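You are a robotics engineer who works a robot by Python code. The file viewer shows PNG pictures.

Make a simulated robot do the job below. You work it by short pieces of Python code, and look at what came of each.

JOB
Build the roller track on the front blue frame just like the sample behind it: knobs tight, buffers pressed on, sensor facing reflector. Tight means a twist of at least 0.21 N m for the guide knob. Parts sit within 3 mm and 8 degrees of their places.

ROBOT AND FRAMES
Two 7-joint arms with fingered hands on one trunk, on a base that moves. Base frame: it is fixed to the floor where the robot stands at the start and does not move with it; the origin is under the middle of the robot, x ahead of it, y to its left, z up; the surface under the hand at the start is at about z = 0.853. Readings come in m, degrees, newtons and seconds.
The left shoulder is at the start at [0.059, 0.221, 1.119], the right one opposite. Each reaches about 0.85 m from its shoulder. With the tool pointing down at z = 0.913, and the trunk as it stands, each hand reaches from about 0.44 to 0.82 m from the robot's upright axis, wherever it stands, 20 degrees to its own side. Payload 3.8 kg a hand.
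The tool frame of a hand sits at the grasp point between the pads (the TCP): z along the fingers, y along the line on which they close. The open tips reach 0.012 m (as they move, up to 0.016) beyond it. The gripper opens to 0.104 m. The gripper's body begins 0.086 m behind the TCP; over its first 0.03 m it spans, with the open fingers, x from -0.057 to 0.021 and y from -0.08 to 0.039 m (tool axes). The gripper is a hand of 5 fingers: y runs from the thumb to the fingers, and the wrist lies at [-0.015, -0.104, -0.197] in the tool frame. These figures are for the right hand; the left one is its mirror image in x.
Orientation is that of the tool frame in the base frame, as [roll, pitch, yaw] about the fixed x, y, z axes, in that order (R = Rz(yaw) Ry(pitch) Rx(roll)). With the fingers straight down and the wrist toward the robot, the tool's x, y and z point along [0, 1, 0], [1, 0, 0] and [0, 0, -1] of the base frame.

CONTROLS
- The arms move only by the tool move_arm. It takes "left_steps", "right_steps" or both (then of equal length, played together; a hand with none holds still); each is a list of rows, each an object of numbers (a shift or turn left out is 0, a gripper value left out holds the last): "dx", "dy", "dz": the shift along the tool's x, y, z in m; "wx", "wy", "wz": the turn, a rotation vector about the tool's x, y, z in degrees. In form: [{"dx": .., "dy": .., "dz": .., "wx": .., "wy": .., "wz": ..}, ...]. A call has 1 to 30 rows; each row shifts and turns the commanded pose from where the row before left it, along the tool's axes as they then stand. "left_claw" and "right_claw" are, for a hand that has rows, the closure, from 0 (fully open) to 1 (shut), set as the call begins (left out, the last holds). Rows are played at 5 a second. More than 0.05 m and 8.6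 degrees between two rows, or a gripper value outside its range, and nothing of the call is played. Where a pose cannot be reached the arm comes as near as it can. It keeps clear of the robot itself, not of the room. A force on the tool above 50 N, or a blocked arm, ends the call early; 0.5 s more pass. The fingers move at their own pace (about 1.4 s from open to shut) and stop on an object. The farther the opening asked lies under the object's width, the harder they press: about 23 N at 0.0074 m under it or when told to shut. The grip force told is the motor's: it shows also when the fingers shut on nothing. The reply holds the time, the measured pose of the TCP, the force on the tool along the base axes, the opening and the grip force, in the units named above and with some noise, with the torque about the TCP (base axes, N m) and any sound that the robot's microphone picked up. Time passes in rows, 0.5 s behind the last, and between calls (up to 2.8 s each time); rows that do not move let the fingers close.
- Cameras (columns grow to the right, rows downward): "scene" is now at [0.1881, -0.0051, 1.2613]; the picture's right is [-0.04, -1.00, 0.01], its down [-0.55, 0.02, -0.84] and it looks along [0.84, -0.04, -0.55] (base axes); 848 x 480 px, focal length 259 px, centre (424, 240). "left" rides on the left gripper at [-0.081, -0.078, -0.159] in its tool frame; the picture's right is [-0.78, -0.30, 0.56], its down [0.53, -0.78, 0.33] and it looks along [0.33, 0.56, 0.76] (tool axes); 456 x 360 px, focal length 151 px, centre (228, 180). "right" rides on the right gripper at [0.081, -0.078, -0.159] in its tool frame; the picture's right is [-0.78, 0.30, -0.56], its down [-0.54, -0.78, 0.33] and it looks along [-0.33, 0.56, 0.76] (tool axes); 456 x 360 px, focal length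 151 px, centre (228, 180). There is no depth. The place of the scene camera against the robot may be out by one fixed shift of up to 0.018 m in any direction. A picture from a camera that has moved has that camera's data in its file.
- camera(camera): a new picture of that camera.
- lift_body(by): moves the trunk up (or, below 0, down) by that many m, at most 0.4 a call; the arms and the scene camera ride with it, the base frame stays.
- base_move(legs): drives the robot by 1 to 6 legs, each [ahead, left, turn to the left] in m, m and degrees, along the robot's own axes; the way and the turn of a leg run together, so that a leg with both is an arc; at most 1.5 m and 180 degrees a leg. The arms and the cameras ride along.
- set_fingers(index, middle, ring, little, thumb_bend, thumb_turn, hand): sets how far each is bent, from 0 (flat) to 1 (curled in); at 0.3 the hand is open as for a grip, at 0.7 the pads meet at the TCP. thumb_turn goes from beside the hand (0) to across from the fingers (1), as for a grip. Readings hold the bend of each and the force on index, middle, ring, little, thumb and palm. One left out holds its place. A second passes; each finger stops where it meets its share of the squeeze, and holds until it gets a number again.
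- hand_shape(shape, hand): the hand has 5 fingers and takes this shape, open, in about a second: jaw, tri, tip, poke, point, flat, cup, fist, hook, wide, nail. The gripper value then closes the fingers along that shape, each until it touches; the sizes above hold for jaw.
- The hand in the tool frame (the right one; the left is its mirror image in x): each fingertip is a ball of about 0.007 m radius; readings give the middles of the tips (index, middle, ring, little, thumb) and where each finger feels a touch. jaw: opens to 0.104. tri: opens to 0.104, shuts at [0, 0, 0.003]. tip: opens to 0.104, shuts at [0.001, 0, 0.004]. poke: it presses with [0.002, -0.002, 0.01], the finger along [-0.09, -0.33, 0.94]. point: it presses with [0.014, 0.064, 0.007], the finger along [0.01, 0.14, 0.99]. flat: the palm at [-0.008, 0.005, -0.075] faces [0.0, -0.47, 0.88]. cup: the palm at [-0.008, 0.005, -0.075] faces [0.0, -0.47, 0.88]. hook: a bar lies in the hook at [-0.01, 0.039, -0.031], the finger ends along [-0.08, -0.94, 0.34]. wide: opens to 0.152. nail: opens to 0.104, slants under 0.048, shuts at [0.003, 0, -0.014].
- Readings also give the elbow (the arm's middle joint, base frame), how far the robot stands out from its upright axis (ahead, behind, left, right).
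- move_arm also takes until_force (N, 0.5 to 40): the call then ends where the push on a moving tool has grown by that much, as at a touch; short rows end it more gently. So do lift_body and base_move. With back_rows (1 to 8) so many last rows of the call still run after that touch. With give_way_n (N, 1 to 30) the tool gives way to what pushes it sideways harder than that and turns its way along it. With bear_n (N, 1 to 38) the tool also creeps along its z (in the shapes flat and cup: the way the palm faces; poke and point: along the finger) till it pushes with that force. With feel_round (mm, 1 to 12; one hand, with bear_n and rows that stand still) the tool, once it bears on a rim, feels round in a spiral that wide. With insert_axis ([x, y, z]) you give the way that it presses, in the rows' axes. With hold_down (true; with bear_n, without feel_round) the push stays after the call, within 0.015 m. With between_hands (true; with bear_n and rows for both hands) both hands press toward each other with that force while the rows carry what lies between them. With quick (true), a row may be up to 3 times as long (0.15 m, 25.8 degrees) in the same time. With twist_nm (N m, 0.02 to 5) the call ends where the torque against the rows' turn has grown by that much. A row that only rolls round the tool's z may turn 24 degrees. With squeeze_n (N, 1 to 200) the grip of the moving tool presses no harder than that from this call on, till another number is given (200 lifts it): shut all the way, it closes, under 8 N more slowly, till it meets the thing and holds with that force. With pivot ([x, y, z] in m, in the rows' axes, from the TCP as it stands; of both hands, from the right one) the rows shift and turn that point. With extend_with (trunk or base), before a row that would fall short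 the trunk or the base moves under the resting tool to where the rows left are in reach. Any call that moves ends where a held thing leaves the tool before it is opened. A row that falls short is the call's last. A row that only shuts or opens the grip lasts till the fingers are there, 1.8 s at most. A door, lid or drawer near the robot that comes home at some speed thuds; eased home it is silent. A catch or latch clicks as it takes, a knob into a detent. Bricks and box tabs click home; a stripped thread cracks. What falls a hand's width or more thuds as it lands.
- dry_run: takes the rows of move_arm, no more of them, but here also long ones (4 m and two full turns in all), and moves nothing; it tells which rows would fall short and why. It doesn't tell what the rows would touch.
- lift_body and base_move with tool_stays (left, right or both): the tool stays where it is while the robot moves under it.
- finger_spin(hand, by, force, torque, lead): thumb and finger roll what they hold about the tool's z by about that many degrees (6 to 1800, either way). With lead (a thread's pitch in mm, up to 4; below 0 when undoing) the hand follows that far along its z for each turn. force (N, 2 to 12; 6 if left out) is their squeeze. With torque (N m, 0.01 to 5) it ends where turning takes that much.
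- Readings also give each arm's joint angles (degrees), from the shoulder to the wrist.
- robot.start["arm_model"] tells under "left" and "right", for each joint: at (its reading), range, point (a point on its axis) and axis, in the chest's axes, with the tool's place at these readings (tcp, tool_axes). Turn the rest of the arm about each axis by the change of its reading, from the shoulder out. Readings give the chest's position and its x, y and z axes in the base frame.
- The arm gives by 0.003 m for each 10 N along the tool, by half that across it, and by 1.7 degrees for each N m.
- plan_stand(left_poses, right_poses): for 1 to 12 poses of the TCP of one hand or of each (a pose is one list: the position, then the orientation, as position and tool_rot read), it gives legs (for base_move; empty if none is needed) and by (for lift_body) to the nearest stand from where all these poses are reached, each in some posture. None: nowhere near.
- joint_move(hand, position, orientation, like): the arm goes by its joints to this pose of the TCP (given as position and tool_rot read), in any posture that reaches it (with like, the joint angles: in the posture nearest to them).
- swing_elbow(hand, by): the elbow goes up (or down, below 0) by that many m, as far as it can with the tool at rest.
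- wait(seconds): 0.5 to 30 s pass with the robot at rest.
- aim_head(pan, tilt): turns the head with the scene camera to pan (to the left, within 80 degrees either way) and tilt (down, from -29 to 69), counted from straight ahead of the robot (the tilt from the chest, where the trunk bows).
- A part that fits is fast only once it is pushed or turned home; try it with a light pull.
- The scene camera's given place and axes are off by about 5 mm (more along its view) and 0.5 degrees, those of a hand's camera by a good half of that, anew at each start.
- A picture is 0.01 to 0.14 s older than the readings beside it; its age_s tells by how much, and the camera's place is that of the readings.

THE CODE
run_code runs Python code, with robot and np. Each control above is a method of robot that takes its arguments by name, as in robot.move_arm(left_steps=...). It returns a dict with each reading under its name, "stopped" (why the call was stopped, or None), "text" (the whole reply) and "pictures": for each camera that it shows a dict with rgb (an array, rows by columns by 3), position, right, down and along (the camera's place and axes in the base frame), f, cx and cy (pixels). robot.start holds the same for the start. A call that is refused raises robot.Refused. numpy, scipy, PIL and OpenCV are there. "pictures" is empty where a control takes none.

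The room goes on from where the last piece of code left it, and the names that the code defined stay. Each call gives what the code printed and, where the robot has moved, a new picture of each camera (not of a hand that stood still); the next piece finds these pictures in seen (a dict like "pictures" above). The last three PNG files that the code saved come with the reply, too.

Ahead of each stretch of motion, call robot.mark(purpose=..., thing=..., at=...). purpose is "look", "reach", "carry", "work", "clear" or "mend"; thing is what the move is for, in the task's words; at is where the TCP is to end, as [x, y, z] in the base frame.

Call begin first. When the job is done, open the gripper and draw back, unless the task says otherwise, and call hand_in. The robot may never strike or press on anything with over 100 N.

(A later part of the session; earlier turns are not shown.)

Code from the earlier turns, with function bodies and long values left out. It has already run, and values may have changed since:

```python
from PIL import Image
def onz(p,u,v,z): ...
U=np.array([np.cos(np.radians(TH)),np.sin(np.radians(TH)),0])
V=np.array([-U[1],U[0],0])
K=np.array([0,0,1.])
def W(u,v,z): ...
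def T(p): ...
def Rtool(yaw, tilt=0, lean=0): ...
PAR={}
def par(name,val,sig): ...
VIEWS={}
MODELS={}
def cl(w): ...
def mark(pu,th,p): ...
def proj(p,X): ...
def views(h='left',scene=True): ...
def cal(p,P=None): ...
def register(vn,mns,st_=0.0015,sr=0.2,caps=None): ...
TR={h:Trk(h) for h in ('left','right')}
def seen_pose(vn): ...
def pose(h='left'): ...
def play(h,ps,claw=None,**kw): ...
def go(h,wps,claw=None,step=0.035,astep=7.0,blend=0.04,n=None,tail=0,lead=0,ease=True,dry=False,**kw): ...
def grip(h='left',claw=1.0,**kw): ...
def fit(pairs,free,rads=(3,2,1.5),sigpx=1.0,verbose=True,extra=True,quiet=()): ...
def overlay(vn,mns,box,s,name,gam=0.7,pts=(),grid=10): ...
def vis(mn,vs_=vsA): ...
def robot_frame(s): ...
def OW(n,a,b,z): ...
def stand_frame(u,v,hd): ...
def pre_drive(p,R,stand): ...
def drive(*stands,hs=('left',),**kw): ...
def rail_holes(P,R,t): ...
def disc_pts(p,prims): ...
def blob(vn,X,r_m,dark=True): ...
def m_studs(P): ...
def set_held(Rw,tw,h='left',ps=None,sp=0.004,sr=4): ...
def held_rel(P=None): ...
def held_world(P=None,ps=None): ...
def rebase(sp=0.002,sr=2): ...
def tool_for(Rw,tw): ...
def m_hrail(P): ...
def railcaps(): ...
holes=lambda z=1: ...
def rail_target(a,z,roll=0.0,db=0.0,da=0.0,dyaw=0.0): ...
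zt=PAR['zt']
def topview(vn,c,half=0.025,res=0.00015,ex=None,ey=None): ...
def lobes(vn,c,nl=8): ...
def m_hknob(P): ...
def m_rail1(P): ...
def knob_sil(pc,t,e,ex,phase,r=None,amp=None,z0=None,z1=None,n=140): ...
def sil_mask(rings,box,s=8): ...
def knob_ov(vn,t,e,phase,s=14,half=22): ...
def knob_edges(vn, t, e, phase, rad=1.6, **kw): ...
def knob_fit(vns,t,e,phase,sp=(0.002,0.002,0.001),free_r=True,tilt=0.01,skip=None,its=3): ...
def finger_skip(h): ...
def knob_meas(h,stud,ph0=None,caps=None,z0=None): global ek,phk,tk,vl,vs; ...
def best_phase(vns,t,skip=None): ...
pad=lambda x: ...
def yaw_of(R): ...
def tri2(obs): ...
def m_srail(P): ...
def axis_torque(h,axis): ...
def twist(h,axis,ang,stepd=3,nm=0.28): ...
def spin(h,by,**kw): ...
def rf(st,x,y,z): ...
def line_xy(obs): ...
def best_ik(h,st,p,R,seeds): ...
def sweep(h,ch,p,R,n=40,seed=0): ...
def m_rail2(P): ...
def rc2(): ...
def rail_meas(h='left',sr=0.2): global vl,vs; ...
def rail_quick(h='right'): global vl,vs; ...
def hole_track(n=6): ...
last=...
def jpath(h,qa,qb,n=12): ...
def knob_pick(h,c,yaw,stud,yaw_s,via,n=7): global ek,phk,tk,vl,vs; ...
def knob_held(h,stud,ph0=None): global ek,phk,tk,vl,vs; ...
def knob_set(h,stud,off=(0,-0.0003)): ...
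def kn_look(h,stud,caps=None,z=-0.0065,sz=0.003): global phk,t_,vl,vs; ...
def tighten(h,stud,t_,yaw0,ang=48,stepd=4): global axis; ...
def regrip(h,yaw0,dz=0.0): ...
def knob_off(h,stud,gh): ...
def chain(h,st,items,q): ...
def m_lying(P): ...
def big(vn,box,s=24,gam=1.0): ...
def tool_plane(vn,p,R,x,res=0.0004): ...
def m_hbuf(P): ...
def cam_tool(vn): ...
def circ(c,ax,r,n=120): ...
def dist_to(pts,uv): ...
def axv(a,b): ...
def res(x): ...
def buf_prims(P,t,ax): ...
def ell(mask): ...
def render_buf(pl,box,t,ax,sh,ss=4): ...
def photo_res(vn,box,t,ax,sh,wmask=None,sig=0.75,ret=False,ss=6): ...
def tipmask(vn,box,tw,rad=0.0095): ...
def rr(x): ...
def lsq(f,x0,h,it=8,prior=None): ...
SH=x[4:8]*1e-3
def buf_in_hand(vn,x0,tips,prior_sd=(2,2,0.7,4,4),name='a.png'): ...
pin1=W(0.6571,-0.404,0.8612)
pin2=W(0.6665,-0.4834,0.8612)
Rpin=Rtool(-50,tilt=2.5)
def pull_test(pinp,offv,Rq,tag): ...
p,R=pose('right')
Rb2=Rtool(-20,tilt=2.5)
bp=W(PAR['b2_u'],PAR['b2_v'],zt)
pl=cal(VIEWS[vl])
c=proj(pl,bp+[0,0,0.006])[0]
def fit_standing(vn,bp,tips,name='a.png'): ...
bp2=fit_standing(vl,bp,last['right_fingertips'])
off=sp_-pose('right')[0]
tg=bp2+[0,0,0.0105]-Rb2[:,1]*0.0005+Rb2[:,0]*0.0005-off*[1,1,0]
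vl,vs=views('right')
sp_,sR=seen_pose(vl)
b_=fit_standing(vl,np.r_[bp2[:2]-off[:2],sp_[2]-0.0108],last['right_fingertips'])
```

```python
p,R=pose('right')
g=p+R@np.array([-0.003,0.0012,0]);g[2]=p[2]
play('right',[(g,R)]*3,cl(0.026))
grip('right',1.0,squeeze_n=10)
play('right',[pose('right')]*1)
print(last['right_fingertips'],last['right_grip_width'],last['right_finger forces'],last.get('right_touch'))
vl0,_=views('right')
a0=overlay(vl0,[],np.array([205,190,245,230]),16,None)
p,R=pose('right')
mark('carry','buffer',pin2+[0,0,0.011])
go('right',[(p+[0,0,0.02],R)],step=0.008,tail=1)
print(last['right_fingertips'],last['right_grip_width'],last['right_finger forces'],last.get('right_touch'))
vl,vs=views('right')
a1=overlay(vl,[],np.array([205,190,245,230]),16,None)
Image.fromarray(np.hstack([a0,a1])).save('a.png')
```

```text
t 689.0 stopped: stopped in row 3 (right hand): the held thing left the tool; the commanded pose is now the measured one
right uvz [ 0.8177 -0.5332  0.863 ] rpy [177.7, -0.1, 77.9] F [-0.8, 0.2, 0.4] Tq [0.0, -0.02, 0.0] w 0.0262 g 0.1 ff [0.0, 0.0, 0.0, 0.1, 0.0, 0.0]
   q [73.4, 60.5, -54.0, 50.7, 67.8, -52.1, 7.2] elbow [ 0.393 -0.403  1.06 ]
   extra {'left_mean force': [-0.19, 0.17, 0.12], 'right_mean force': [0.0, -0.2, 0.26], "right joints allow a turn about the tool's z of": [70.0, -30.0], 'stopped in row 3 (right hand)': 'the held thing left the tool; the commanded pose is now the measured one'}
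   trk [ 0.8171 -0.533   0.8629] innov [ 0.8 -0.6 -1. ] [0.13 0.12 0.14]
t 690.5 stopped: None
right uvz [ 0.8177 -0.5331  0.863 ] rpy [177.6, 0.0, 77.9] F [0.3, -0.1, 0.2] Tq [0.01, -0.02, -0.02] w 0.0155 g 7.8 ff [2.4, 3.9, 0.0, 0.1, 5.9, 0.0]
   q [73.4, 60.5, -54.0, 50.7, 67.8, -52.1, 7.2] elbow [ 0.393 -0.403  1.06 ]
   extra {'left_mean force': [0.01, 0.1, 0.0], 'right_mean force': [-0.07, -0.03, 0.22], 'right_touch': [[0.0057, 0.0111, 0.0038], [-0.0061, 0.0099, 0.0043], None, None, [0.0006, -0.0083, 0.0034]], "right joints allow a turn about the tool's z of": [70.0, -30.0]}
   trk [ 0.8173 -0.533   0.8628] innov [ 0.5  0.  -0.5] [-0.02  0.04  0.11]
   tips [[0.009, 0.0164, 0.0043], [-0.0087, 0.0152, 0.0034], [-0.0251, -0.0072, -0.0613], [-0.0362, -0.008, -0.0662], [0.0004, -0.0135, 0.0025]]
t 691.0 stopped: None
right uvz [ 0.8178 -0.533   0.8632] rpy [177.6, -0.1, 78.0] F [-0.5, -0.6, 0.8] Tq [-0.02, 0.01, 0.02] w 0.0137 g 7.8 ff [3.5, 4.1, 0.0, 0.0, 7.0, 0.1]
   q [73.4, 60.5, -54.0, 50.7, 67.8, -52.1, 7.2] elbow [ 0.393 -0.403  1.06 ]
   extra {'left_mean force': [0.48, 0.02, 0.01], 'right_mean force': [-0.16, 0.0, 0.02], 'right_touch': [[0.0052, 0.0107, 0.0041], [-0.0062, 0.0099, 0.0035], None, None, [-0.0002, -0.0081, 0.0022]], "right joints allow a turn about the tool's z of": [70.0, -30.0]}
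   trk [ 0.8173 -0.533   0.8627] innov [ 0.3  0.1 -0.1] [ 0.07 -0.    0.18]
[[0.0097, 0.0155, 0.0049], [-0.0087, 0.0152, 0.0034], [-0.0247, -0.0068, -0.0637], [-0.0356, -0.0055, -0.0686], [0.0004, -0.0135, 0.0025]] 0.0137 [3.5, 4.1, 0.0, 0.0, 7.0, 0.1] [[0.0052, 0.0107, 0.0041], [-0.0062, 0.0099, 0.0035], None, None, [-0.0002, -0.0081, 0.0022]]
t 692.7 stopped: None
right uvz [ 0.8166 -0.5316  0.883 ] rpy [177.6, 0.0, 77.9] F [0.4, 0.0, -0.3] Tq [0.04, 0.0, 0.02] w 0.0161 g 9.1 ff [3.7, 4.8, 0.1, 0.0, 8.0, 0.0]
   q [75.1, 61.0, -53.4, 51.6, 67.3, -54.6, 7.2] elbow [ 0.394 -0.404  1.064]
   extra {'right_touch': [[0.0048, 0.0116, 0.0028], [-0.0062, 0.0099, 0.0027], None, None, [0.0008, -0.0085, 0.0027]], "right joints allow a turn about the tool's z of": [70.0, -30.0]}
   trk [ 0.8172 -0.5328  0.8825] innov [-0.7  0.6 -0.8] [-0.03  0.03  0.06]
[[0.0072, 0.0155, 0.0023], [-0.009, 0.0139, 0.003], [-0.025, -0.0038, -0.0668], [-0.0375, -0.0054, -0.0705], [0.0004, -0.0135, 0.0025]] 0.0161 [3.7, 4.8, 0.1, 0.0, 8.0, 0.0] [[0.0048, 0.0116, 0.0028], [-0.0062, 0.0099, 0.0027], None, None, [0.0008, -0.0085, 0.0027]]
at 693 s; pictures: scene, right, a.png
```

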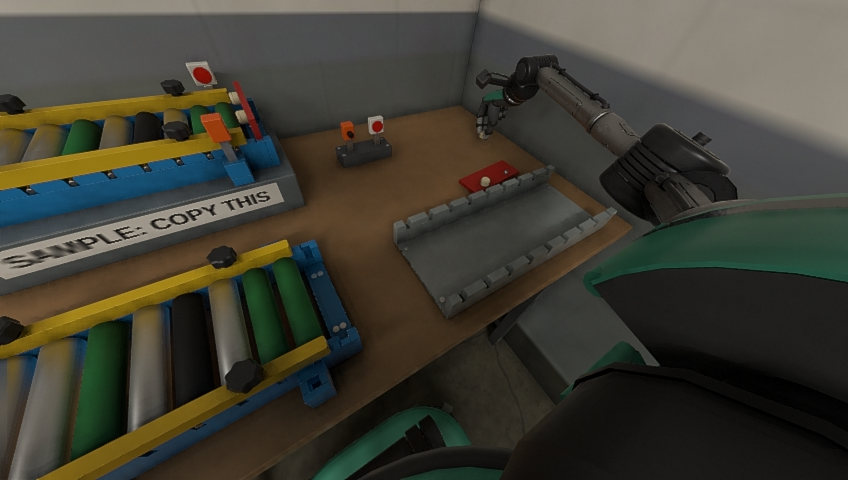

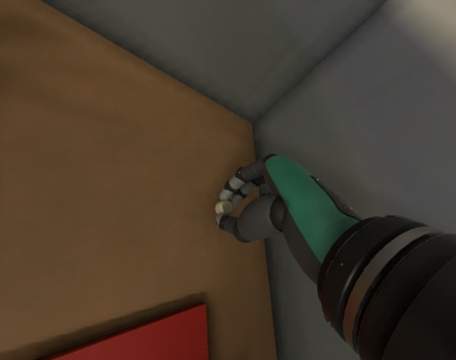

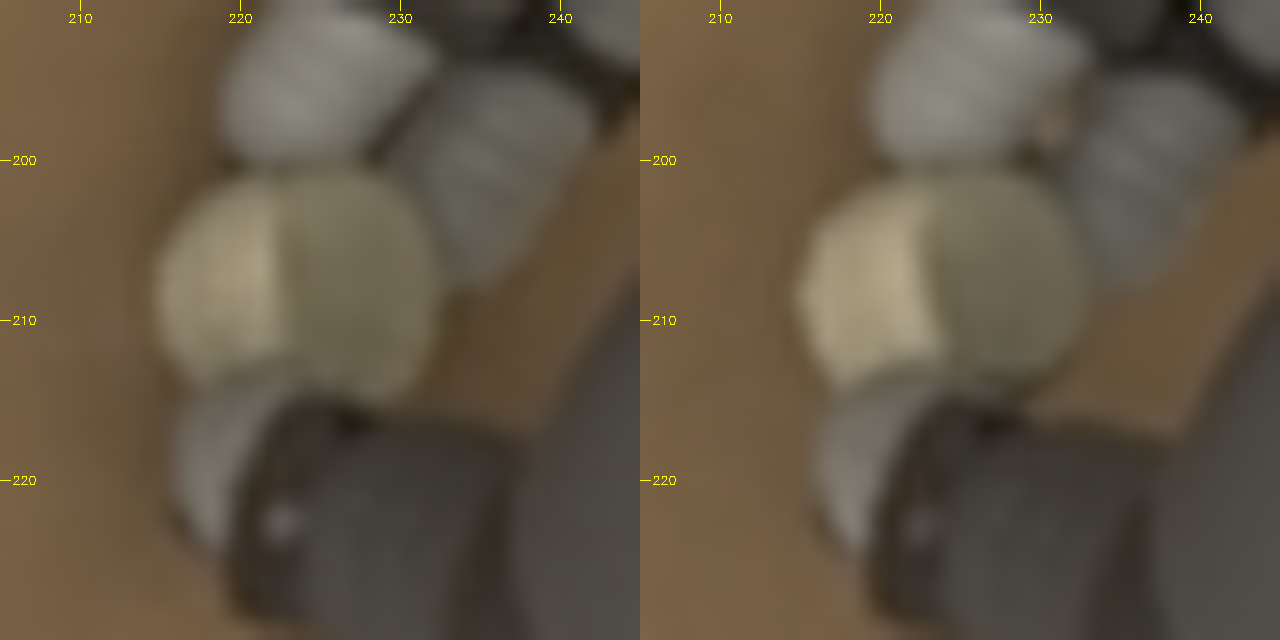

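```python
HB=np.array([0.0,0.0015,0.0105])
off1=np.array([0.0003,0.0008,-0.0005])
tg=pin2-Rpin@HB-off1
mark('carry','buffer',tg)
p,R=pose('right')
go('right',[((p+tg)/2*[1,1,0]+[0,0,tg[2]+0.038],Rtool(-35,tilt=2.5)),(tg+[0,0,0.036],Rpin)],step=0.028)
print(last['right_fingertips'],last['right_grip_width'],last['right_finger forces'],last.get('right_touch'))
vl,vs=views('right')
register(vl,['rackN','holder','plate'],st_=0.003,sr=0.3)
sp_,sR=seen_pose(vl)
print(T(sp_),T(pose('right')[0]),'hole-pin (uv mm)',((T(sp_+sR@HB)-T(pin2))*1000).round(1))
overlay(vl,['plate',buf_prims(PAR,sp_+sR@HB,K)],np.array([200,190,245,230]),22,'b.png',pts=[pin2+[0,0,0.0083],sp_+sR@HB])
ps=cal(VIEWS[vs]); c=proj(ps,pin2)[0];box2=np.array([c[0]-40,c[1]-30,c[0]+25,c[1]+25]).astype(int)
overlay(vs,['plate',buf_prims(PAR,sp_+sR@HB,K)],box2,14,'c.png',pts=[pin2+[0,0,0.0083],sp_+sR@HB])
xb=buf_in_hand(vl,[0,1.5,10.5,2.5,0],last['right_fingertips'])
```

```text
t 695.0 stopped: None
right uvz [ 0.6633 -0.4819  0.909 ] rpy [177.5, 0.1, 47.6] F [0.5, 0.9, -0.6] Tq [0.03, -0.01, -0.02] w 0.0158 g 10.0 ff [4.0, 5.1, 0.0, 0.0, 8.5, 0.0]
   q [61.7, 93.4, -55.5, 106.4, 53.6, -70.4, 71.7] elbow [ 0.256 -0.452  1.127]
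   extra {'right_touch': [[0.0044, 0.0115, 0.0037], [-0.0059, 0.0099, 0.0036], None, None, [0.0003, -0.0081, 0.0031]], "right joints allow a turn about the tool's z of": [140.0, -150.0]}
   trk [ 0.6644 -0.4824  0.9084] innov [-1.6  0.7  0.8] [-0.06  0.08 -0.1 ]
[[0.008, 0.015, 0.003], [-0.009, 0.0139, 0.0043], [-0.025, -0.0038, -0.0668], [-0.0375, -0.0054, -0.0705], [0.0004, -0.0137, 0.0027]] 0.0158 [4.0, 5.1, 0.0, 0.0, 8.5, 0.0] [[0.0044, 0.0115, 0.0037], [-0.0059, 0.0099, 0.0036], None, None, [0.0003, -0.0081, 0.0031]]
R119/rackN n255 0.24; R119/plate n207 0.49;
vR119_tx 0.0009(0.0008), vR119_rx 0.2168(0.2120), vR119_ty -0.0001(0.0007), vR119_ry 0.0060(0.2306), vR119_tz 0.0004(0.0004), vR119_rz -0.2078(0.1112)
[ 0.6638 -0.4815  0.9088] [ 0.6644 -0.4824  0.9084] hole-pin (uv mm) [-1.5  0.4 37.2]
R119 [ 0.4   1.9  10.2  -0.58  0.96] [0.44 0.56 0.67 2.26 1.77] 6.33
at 695 s; pictures: scene, right, b.png, c.png, a.png
```

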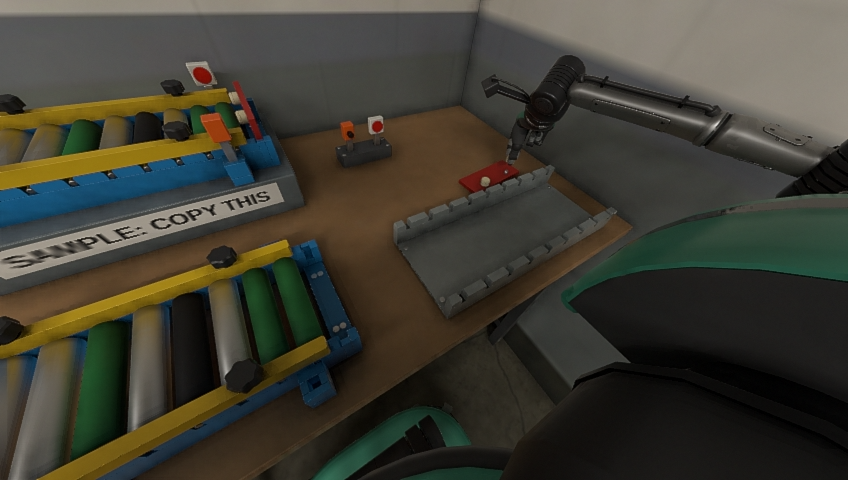

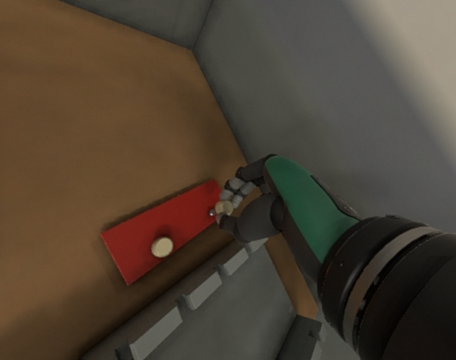

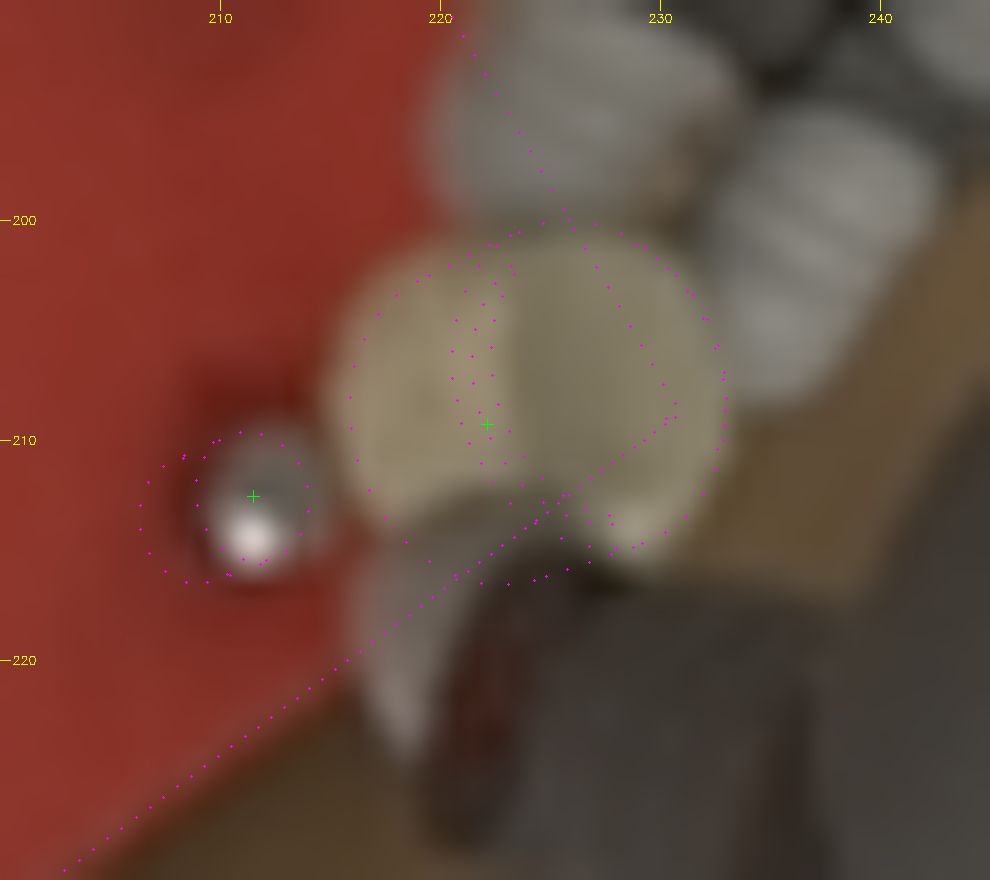

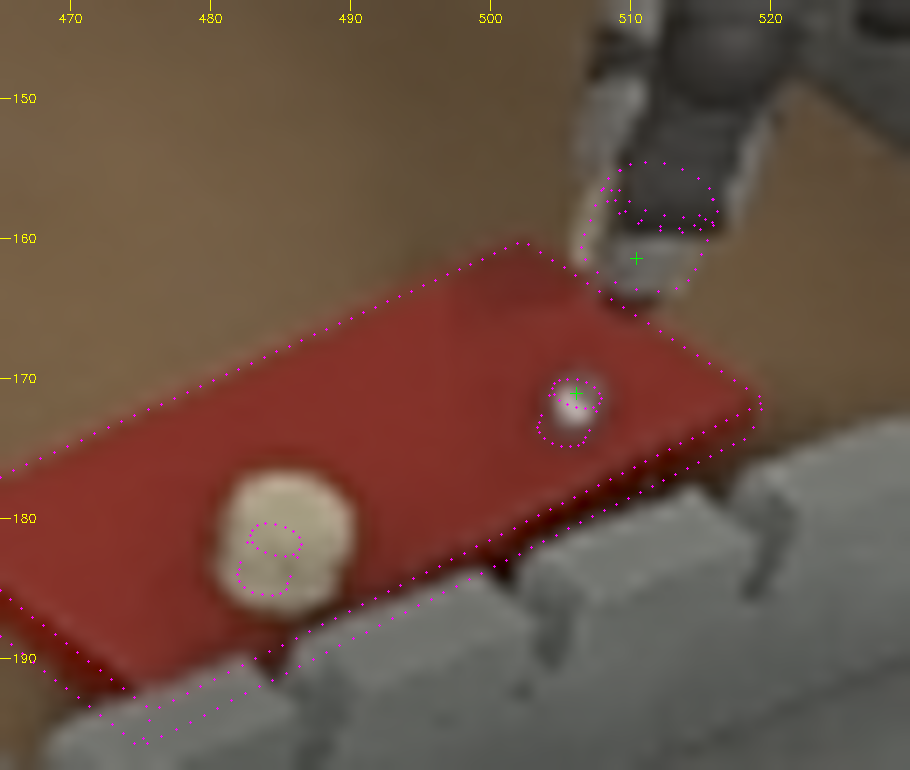

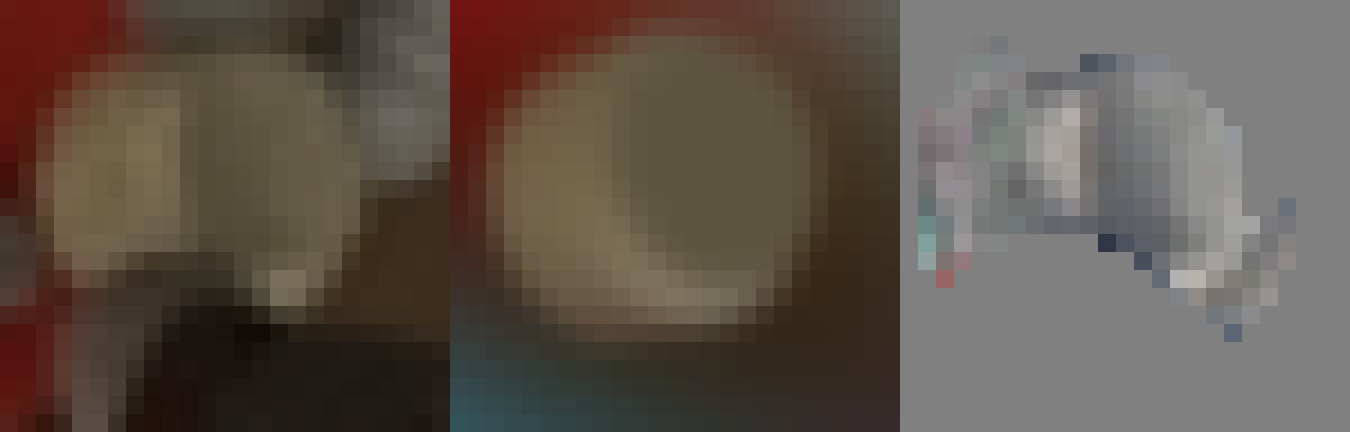

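```python
pl=cal(VIEWS[vl]);pt=onz(pl,212.6,212.4,0.8612+0.0083);print(T(pt),T(pin2))
par('p_u',PAR['p_u'],0.002);par('p_v',PAR['p_v'],0.002);par('p_yaw',PAR['p_yaw'],1)
fit([(vl,'plate')],['p_u','p_v','p_yaw'],rads=(2,1.5,1.5))
pm=MODELS['plate'][0](PAR)[1][1];print(T(pm))
pin2n=np.r_[(pt[:2]*0.6+pm[:2]*0.4),0.8612]
HB=np.array([0.00045,0.0013,0.0106])
off=sp_-pose('right')[0]
tg=pin2n-Rpin@HB-off
mark('carry','buffer',tg)
go('right',[(tg+[0,0,0.012],Rpin)],step=0.012)
r=go('right',[(tg-[0,0,0.003],Rpin)],step=0.0025,until_force=3.5,ease=False,tail=2)
print(last['right_fingertips'],last['right_grip_width'],last['right_finger forces'],last.get('right_touch'))
vl,vs=views('right')
register(vl,['rackN','holder','plate'],st_=0.003,sr=0.3)
sp_,sR=seen_pose(vl)
print(T(sp_),T(pose('right')[0]),'hole-pin (uv mm)',((T(sp_+sR@HB)-T(pin2n))*1000).round(1))
overlay(vl,[],np.array([200,190,245,230]),22,'b.png',pts=[pin2n+[0,0,0.0083],sp_+sR@HB])
overlay(vs,[],box2,14,'c.png')
```

```text
[ 0.666  -0.4852  0.8695] [ 0.6665 -0.4834  0.8612]
R119/plate n219 0.26;
p_u 0.6771(0.0001), p_v -0.4434(0.0001), p_yaw 6.9614(0.1585)
[ 0.6667 -0.485   0.8612]
t 696.5 stopped: None
right uvz [ 0.665  -0.4855  0.8839] rpy [177.6, 0.2, 47.7] F [-0.8, -0.7, 0.3] Tq [-0.02, 0.0, -0.03] w 0.0163 g 10.1 ff [3.9, 5.7, 0.0, 0.0, 8.7, 0.1]
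   q [59.6, 92.8, -57.3, 105.4, 51.7, -67.1, 73.6] elbow [ 0.254 -0.452  1.122]
   extra {'right_touch': [[0.0054, 0.0113, 0.0032], [-0.0064, 0.0098, 0.0029], None, None, [0.0003, -0.0072, 0.0027]], "right joints allow a turn about the tool's z of": [140.0, -150.0]}
   trk [ 0.6652 -0.485   0.8834] innov [-1.  -0.2  0.6] [-0.05  0.22 -0.  ]
t 698.0 stopped: stopped in row 5 (right hand): the force on the tool changed by as much as was asked; the commanded pose now lies on the row's line, as far along as the tool got
right uvz [ 0.6658 -0.4862  0.8784] rpy [177.5, 0.2, 47.7] F [0.1, 0.4, -0.4] Tq [-0.01, -0.02, 0.02] w 0.0167 g 10.0 ff [4.2, 5.4, 0.0, 0.0, 8.2, 0.0]
   q [59.1, 92.3, -57.4, 104.8, 51.2, -66.7, 73.8] elbow [ 0.26  -0.452  1.121]
   extra {'right_touch': [[0.0049, 0.0109, 0.003], [-0.0058, 0.0098, 0.0038], None, None, [-0.0002, -0.0093, 0.0018]], "right joints allow a turn about the tool's z of": [140.0, -150.0], 'stopped in row 5 (right hand)': "the force on the tool changed by as much as was asked; the commanded pose now lies on the row's line, as far along as the tool got"}
   trk [ 0.6654 -0.4853  0.8783] innov [ 0.3 -0.9 -0.2] [-0.12  0.13  0.  ]
[[0.008, 0.015, 0.003], [-0.0098, 0.0135, 0.0029], [-0.025, -0.0038, -0.0668], [-0.0375, -0.0054, -0.0705], [-0.001, -0.0143, 0.0027]] 0.0167 [4.2, 5.4, 0.0, 0.0, 8.2, 0.0] [[0.0049, 0.0109, 0.003], [-0.0058, 0.0098, 0.0038], None, None, [-0.0002, -0.0093, 0.0018]]
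R120/rackN n244 0.22; R120/plate n226 0.21;
vR120_tx 0.0014(0.0006), vR120_rx -0.0561(0.1774), vR120_ty 0.0012(0.0005), vR120_ry 0.1839(0.2029), vR120_tz 0.0001(0.0003), vR120_rz -0.3707(0.0981)
[ 0.6656 -0.4846  0.8783] [ 0.6654 -0.4853  0.8783] hole-pin (uv mm) [ 0.8 -0.6  6.6]
at 698 s; pictures: scene, right, b.png, c.png
```

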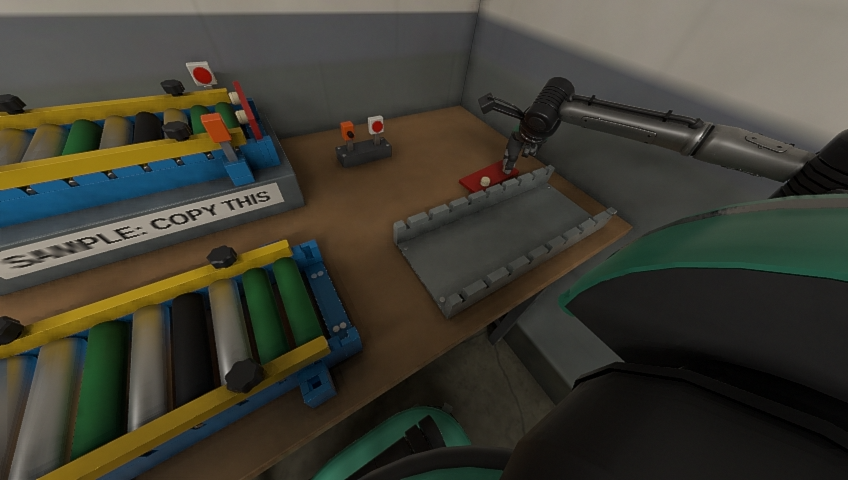

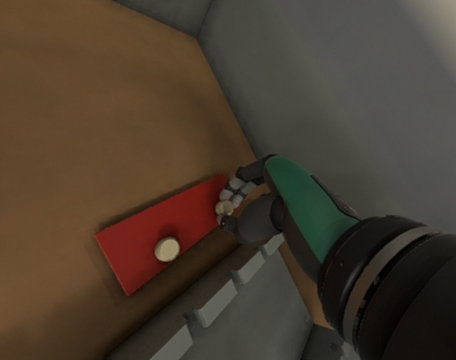

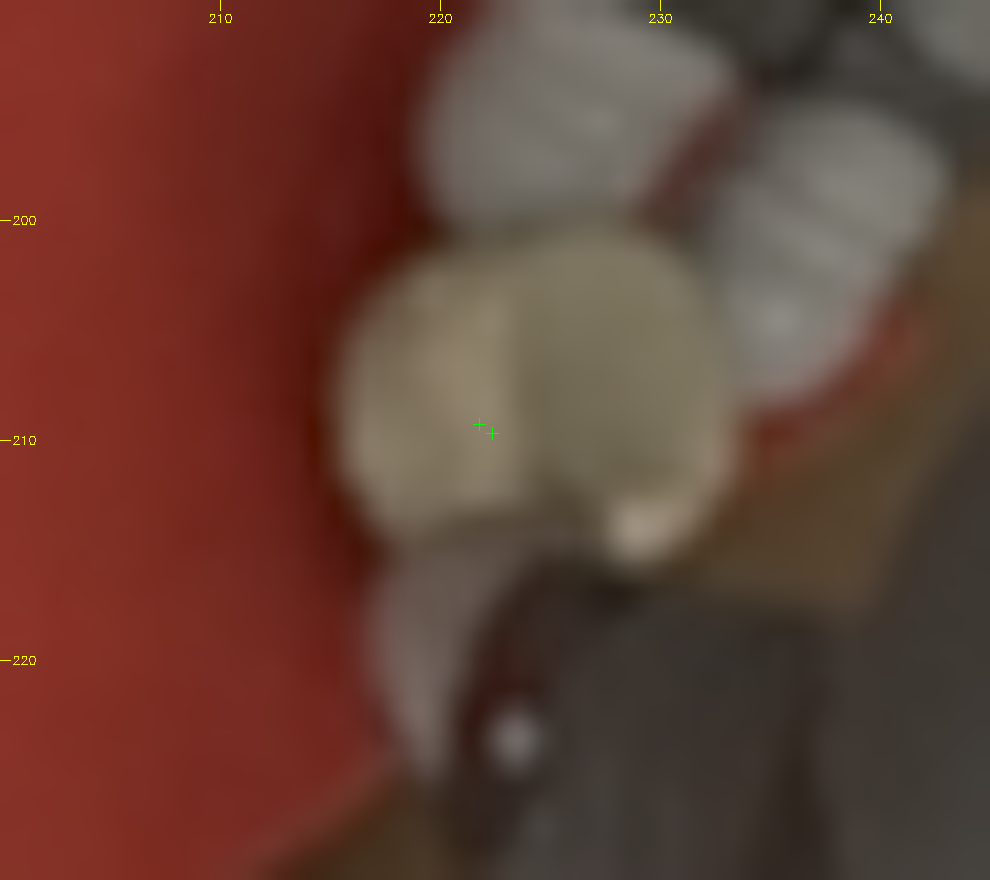

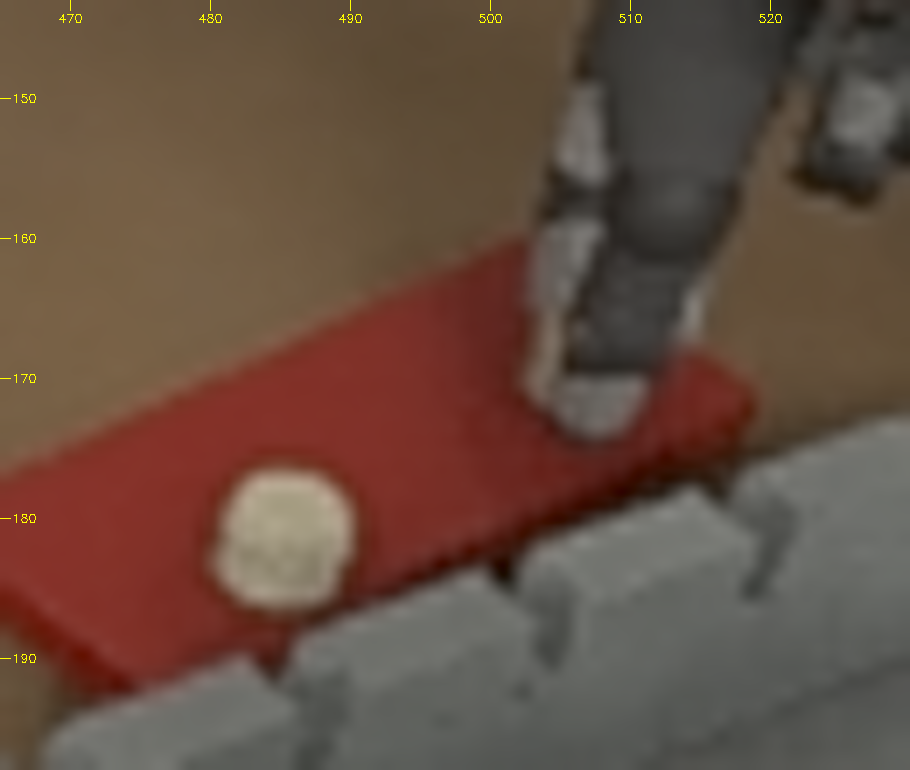

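```python
p,R=pose('right')
d=-U*0.0009+V*0.0006
mark('carry','buffer',p+d-[0,0,0.0066])
r=go('right',[(p+d-[0,0,0.001],R),(p+d-[0,0,0.010],R)],step=0.0015,blend=0.0005,until_force=5,ease=False,tail=2)
print(last['right_fingertips'],last['right_grip_width'],last['right_finger forces'],last.get('right_touch'))
vl,vs=views('right')
register(vl,['rackN','holder','plate'],st_=0.003,sr=0.3)
sp_,sR=seen_pose(vl)
print(T(sp_),T(pose('right')[0]),'hole-pin (uv mm)',((T(sp_+sR@HB)-T(pin2n))*1000).round(1))
overlay(vl,[],np.array([200,190,245,230]),22,'b.png',pts=[pin2n+[0,0,0.0083],sp_+sR@HB])
overlay(vs,[],box2,14,'c.png')
```

```text
t 700.1 stopped: stopped in row 8 (right hand): the force on the tool changed by as much as was asked; the commanded pose now lies on the row's line, as far along as the tool got
right uvz [ 0.6634 -0.4843  0.8733] rpy [177.5, 0.2, 47.7] F [0.6, -0.7, 0.7] Tq [-0.01, 0.02, -0.02] w 0.0143 g 9.9 ff [4.7, 6.2, 0.1, 0.0, 8.4, 0.0]
   q [58.5, 92.5, -57.8, 105.1, 50.6, -65.9, 74.7] elbow [ 0.26  -0.451  1.121]
   extra {'right_touch': [[0.0062, 0.0129, 0.0024], [-0.0055, 0.0098, 0.0027], None, None, [0.001, -0.008, 0.0024]], "right joints allow a turn about the tool's z of": [140.0, -150.0], 'stopped in row 8 (right hand)': "the force on the tool changed by as much as was asked; the commanded pose now lies on the row's line, as far along as the tool got"}
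   trk [ 0.6642 -0.4846  0.873 ] innov [-0.7  0.3 -0.2] [-0.1   0.1   0.01]
[[0.0084, 0.0158, 0.0038], [-0.0098, 0.0135, 0.0029], [-0.025, -0.0038, -0.0668], [-0.0375, -0.0054, -0.0705], [0.0004, -0.0127, 0.0029]] 0.0143 [4.7, 6.2, 0.1, 0.0, 8.4, 0.0] [[0.0062, 0.0129, 0.0024], [-0.0055, 0.0098, 0.0027], None, None, [0.001, -0.008, 0.0024]]
R121/rackN n240 0.26; R121/plate n228 0.22;
vR121_tx 0.0007(0.0006), vR121_rx -0.0347(0.1744), vR121_ty 0.0008(0.0005), vR121_ry 0.1049(0.1987), vR121_tz 0.0002(0.0003), vR121_rz -0.2991(0.0959)
[ 0.664  -0.4838  0.8729] [ 0.6642 -0.4846  0.873 ] hole-pin (uv mm) [-0.8  0.2  1.2]
at 700 s; pictures: scene, right, b.png, c.png
```

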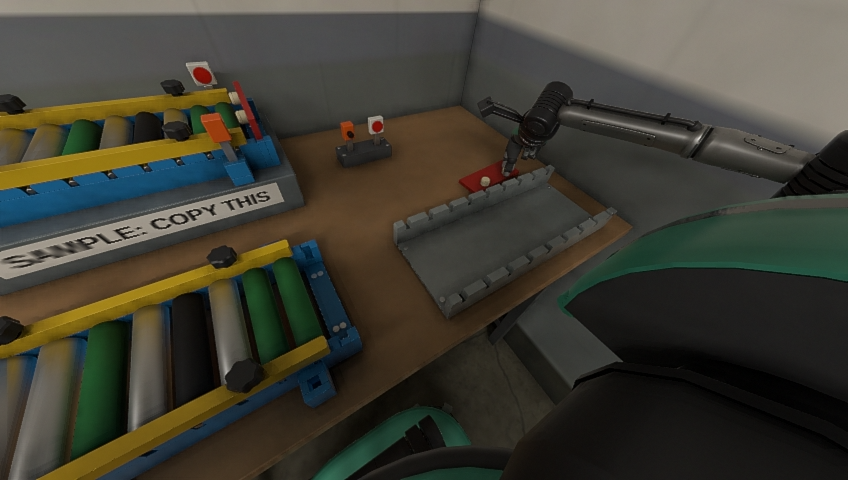

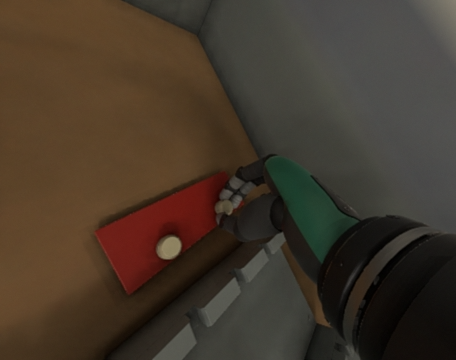

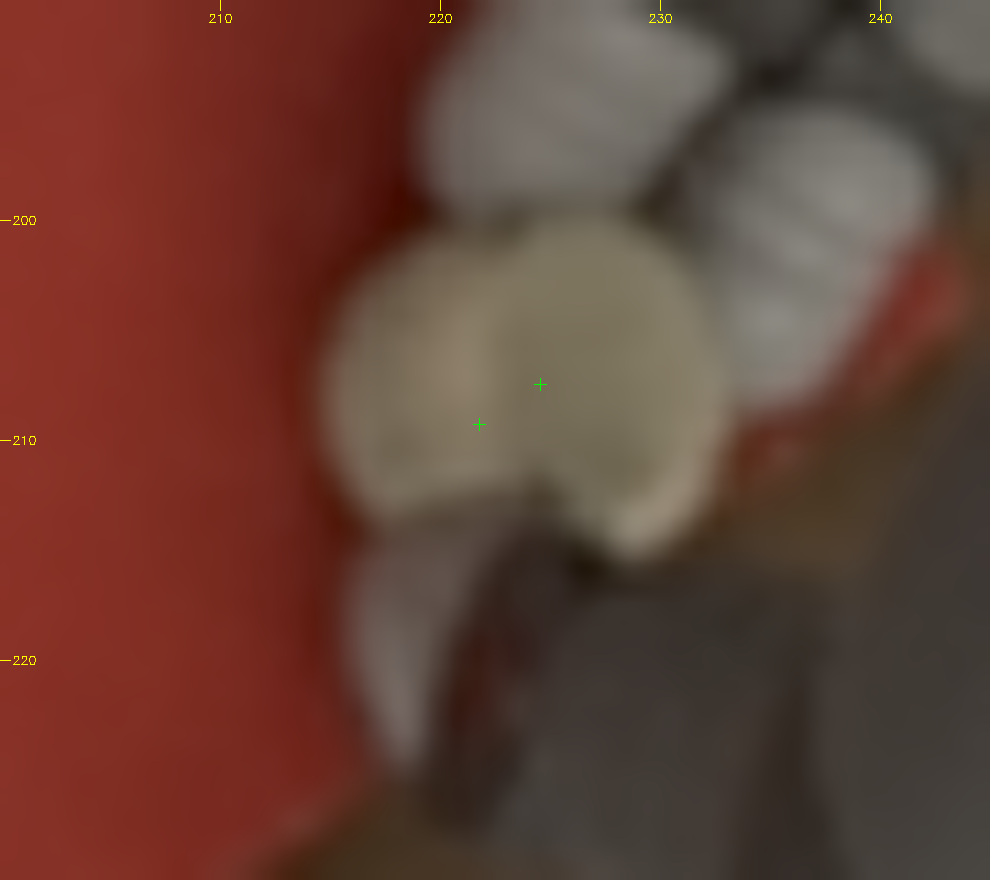

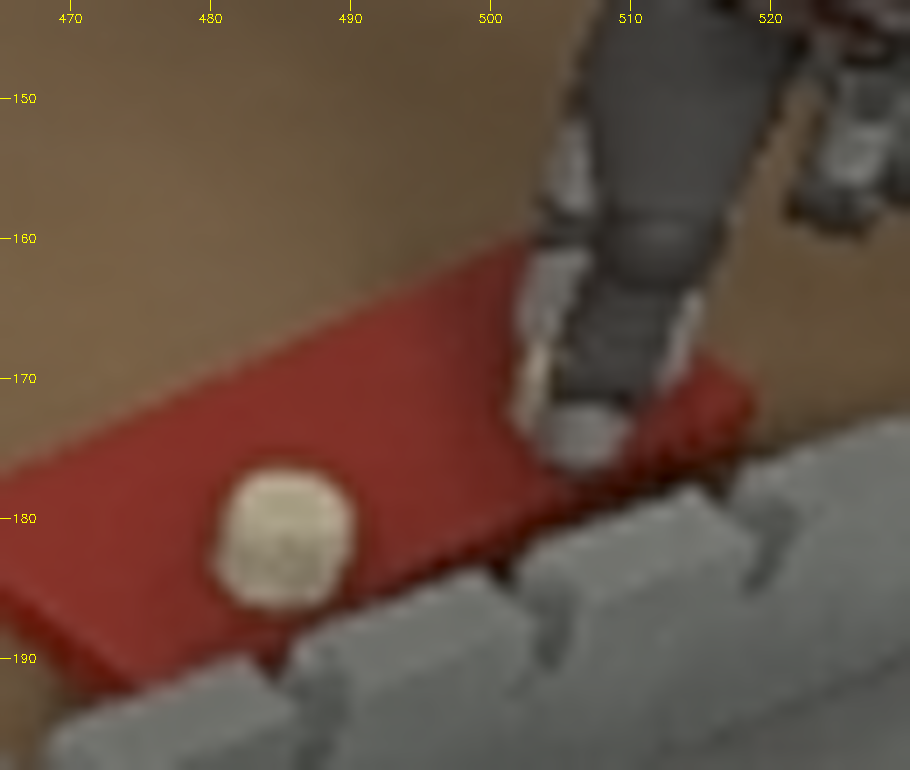

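```python
p,R=pose('right')
off=sp_-p
ptop=pin2n-off*[1,1,0]+[0,0,0.0135+0.0108+0.001]-Rpin[:,1]*0.001
mark('work','buffer',ptop)
grip('right',cl(0.028))
go('right',[(p+[0,0,0.016],R),(ptop+[0,0,0.007],Rpin)],step=0.012,blend=0.006)
grip('right',1.0,squeeze_n=10)
vl,vs=views('right')
register(vl,['rackN','holder','plate'],st_=0.003,sr=0.3)
sp_,sR=seen_pose(vl)
tips=np.array(last['right_fingertips']);tw=[sp_+sR@t for t in tips[[0,1,4]]]
rel=[((T(t)-T(pin2n))*1000).round(1) for t in tw];print(rel)
a0=overlay(vs,[buf_prims(PAR,pin2n,K)],box2,10,None)
assert np.hypot(*rel[2][:2])<5
p,R=pose('right')
r=go('right',[(p-[0,0,0.03],R)],step=0.002,until_force=25,ease=False)
print([l for l in last['text'].split('\n') if 'heard' in l])
vl,vs=views('right')
Image.fromarray(np.hstack([a0,overlay(vs,[buf_prims(PAR,pin2n,K)],box2,10,None)])).save('a.png')
```

```text
t 701.6 stopped: None
right uvz [ 0.6635 -0.4841  0.873 ] rpy [177.5, 0.1, 47.6] F [-0.1, 0.9, 1.3] Tq [-0.02, -0.01, -0.02] w 0.0312 g 0.0 ff [0.0, 0.0, 0.0, 0.1, 0.8, 0.0]
   q [58.5, 92.4, -57.8, 105.1, 50.7, -65.9, 74.7] elbow [ 0.257 -0.452  1.123]
   extra {'left_mean force': [0.15, -0.12, 0.3], 'right_mean force': [0.16, -0.29, 1.24], 'right_touch': [None, None, None, None, [0.0044, -0.0283, 0.0123]], "right joints allow a turn about the tool's z of": [140.0, -150.0]}
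   trk [ 0.6641 -0.4845  0.8728] innov [-0.3  0.3 -0.4] [-0.01  0.01 -0.08]
   tips [[0.0089, 0.0206, 0.0035], [-0.0088, 0.0207, 0.0046], [-0.025, -0.0082, -0.057], [-0.0369, -0.0069, -0.0634], [-0.0006, -0.0255, 0.0024]]
t 702.4 stopped: None
right uvz [ 0.6653 -0.485   0.8938] rpy [177.5, 0.2, 47.6] F [0.5, 0.3, -0.6] Tq [0.03, 0.01, 0.0] w 0.0296 g 0.0 ff [0.0, 0.0, 0.0, 0.0, 0.0, 0.1]
   q [59.8, 92.9, -55.9, 105.4, 52.5, -68.3, 72.6] elbow [ 0.257 -0.451  1.124]
   extra {"right joints allow a turn about the tool's z of": [140.0, -150.0]}
   trk [ 0.6658 -0.485   0.8937] innov [0.1 0.8 0.8] [-0.13  0.15 -0.1 ]
t 704.1 stopped: None
right uvz [ 0.6654 -0.485   0.8934] rpy [177.5, 0.2, 47.6] F [-0.5, -0.9, 0.5] Tq [0.01, 0.03, 0.01] w 0.0 g 8.3 ff [0.0, 0.0, 0.0, 0.0, 0.0, 0.0]
   q [59.8, 92.9, -55.9, 105.4, 52.5, -68.3, 72.6] elbow [ 0.257 -0.451  1.124]
   extra {'left_mean force': [0.11, -0.01, -0.03], 'right_mean force': [-0.06, 0.09, 0.22], "right joints allow a turn about the tool's z of": [140.0, -150.0]}
   trk [ 0.6659 -0.4848  0.8938] innov [0.2 0.6 0.1] [-0.1   0.13 -0.09]
   tips [[0.0095, 0.0028, 0.0038], [-0.0085, 0.004, 0.0041], [-0.0251, -0.007, -0.056], [-0.0354, -0.0081, -0.0617], [0.0006, -0.0074, 0.0026]]
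R122/rackN n265 0.23; R122/plate n219 0.24;
vR122_tx -0.0003(0.0007), vR122_rx -0.0246(0.1860), vR122_ty -0.0002(0.0006), vR122_ry 0.0957(0.2026), vR122_tz -0.0012(0.0003), vR122_rz -0.3640(0.1000)
[array([ 8.1,  5. , 28.2]), array([-4.9, -7.5, 28.1]), array([-5.2,  7.2, 29. ])]
Traceback (most recent call last):
  File "code194", line 15, in <module>
    assert np.hypot(*rel[2][:2])<5
           ^^^^^^^^^^^^^^^^^^^^^^^
AssertionError
at 704 s; pictures: scene, right
```

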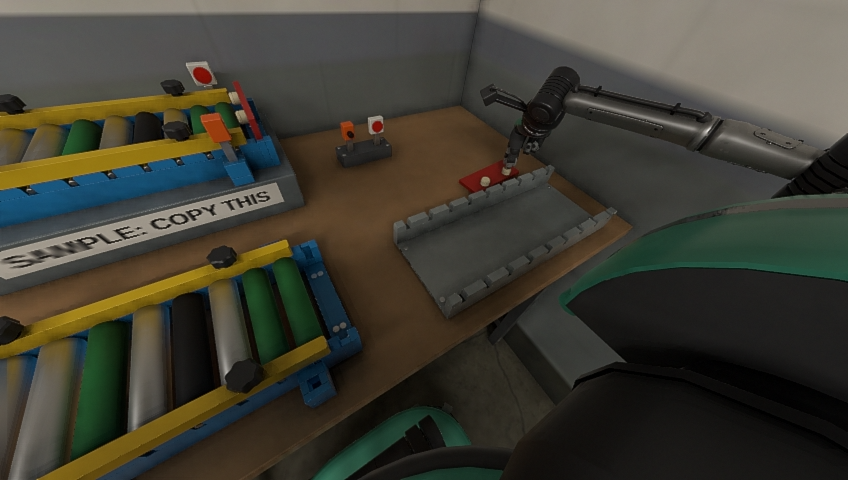

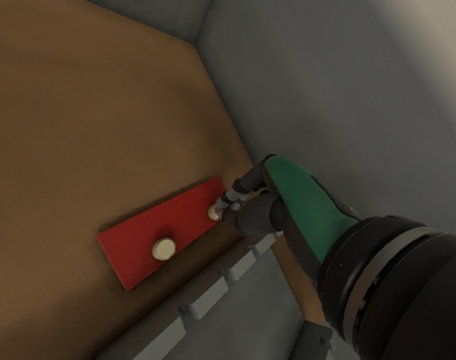

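```python
p,R=pose('right')
d=R[:,1]*0.003;d[2]=0
mark('work','buffer',p+d-[0,0,0.008])
r=go('right',[(p+d-[0,0,0.005],R),(p+d-[0,0,0.03],R)],step=0.002,blend=0.002,until_force=25,ease=False)
print([l for l in last['text'].split('\n') if 'heard' in l],last['right_fingertips'])
vl,vs=views('right')
Image.fromarray(np.hstack([a0,overlay(vs,[buf_prims(PAR,pin2n,K)],box2,10,None)])).save('a.png')
```

```text
t 707.5 stopped: stopped in row 14 (right hand): the force on the tool changed by as much as was asked; the commanded pose now lies on the row's line, as far along as the tool got
right uvz [ 0.6691 -0.4873  0.8852] rpy [177.2, -0.3, 47.7] F [-0.6, -0.7, 5.8] Tq [0.06, 0.03, -0.03] w 0.0 g 10.2 ff [0.0, 0.0, 0.0, 0.1, 14.8, 0.0]
   q [58.7, 92.3, -56.1, 104.1, 51.6, -66.4, 73.1] elbow [ 0.257 -0.452  1.12 ]
   extra {'right_touch': [None, None, None, None, [0.0011, -0.0033, 0.0065]], "right joints allow a turn about the tool's z of": [140.0, -150.0], 'heard': 'snap', 'stopped in row 14 (right hand)': "the force on the tool changed by as much as was asked; the commanded pose now lies on the row's line, as far along as the tool got"}
   trk [ 0.6679 -0.4872  0.8846] innov [ 1.1 -0.3 -0.6] [ 0.01 -0.47  0.02]
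['heard: snap'] [[0.0092, 0.0019, 0.004], [-0.0093, 0.0018, 0.0032], [-0.0258, -0.0051, -0.0664], [-0.0367, -0.0054, -0.07], [0.0001, -0.0034, 0.0021]]
at 708 s; pictures: scene, right, a.png
```

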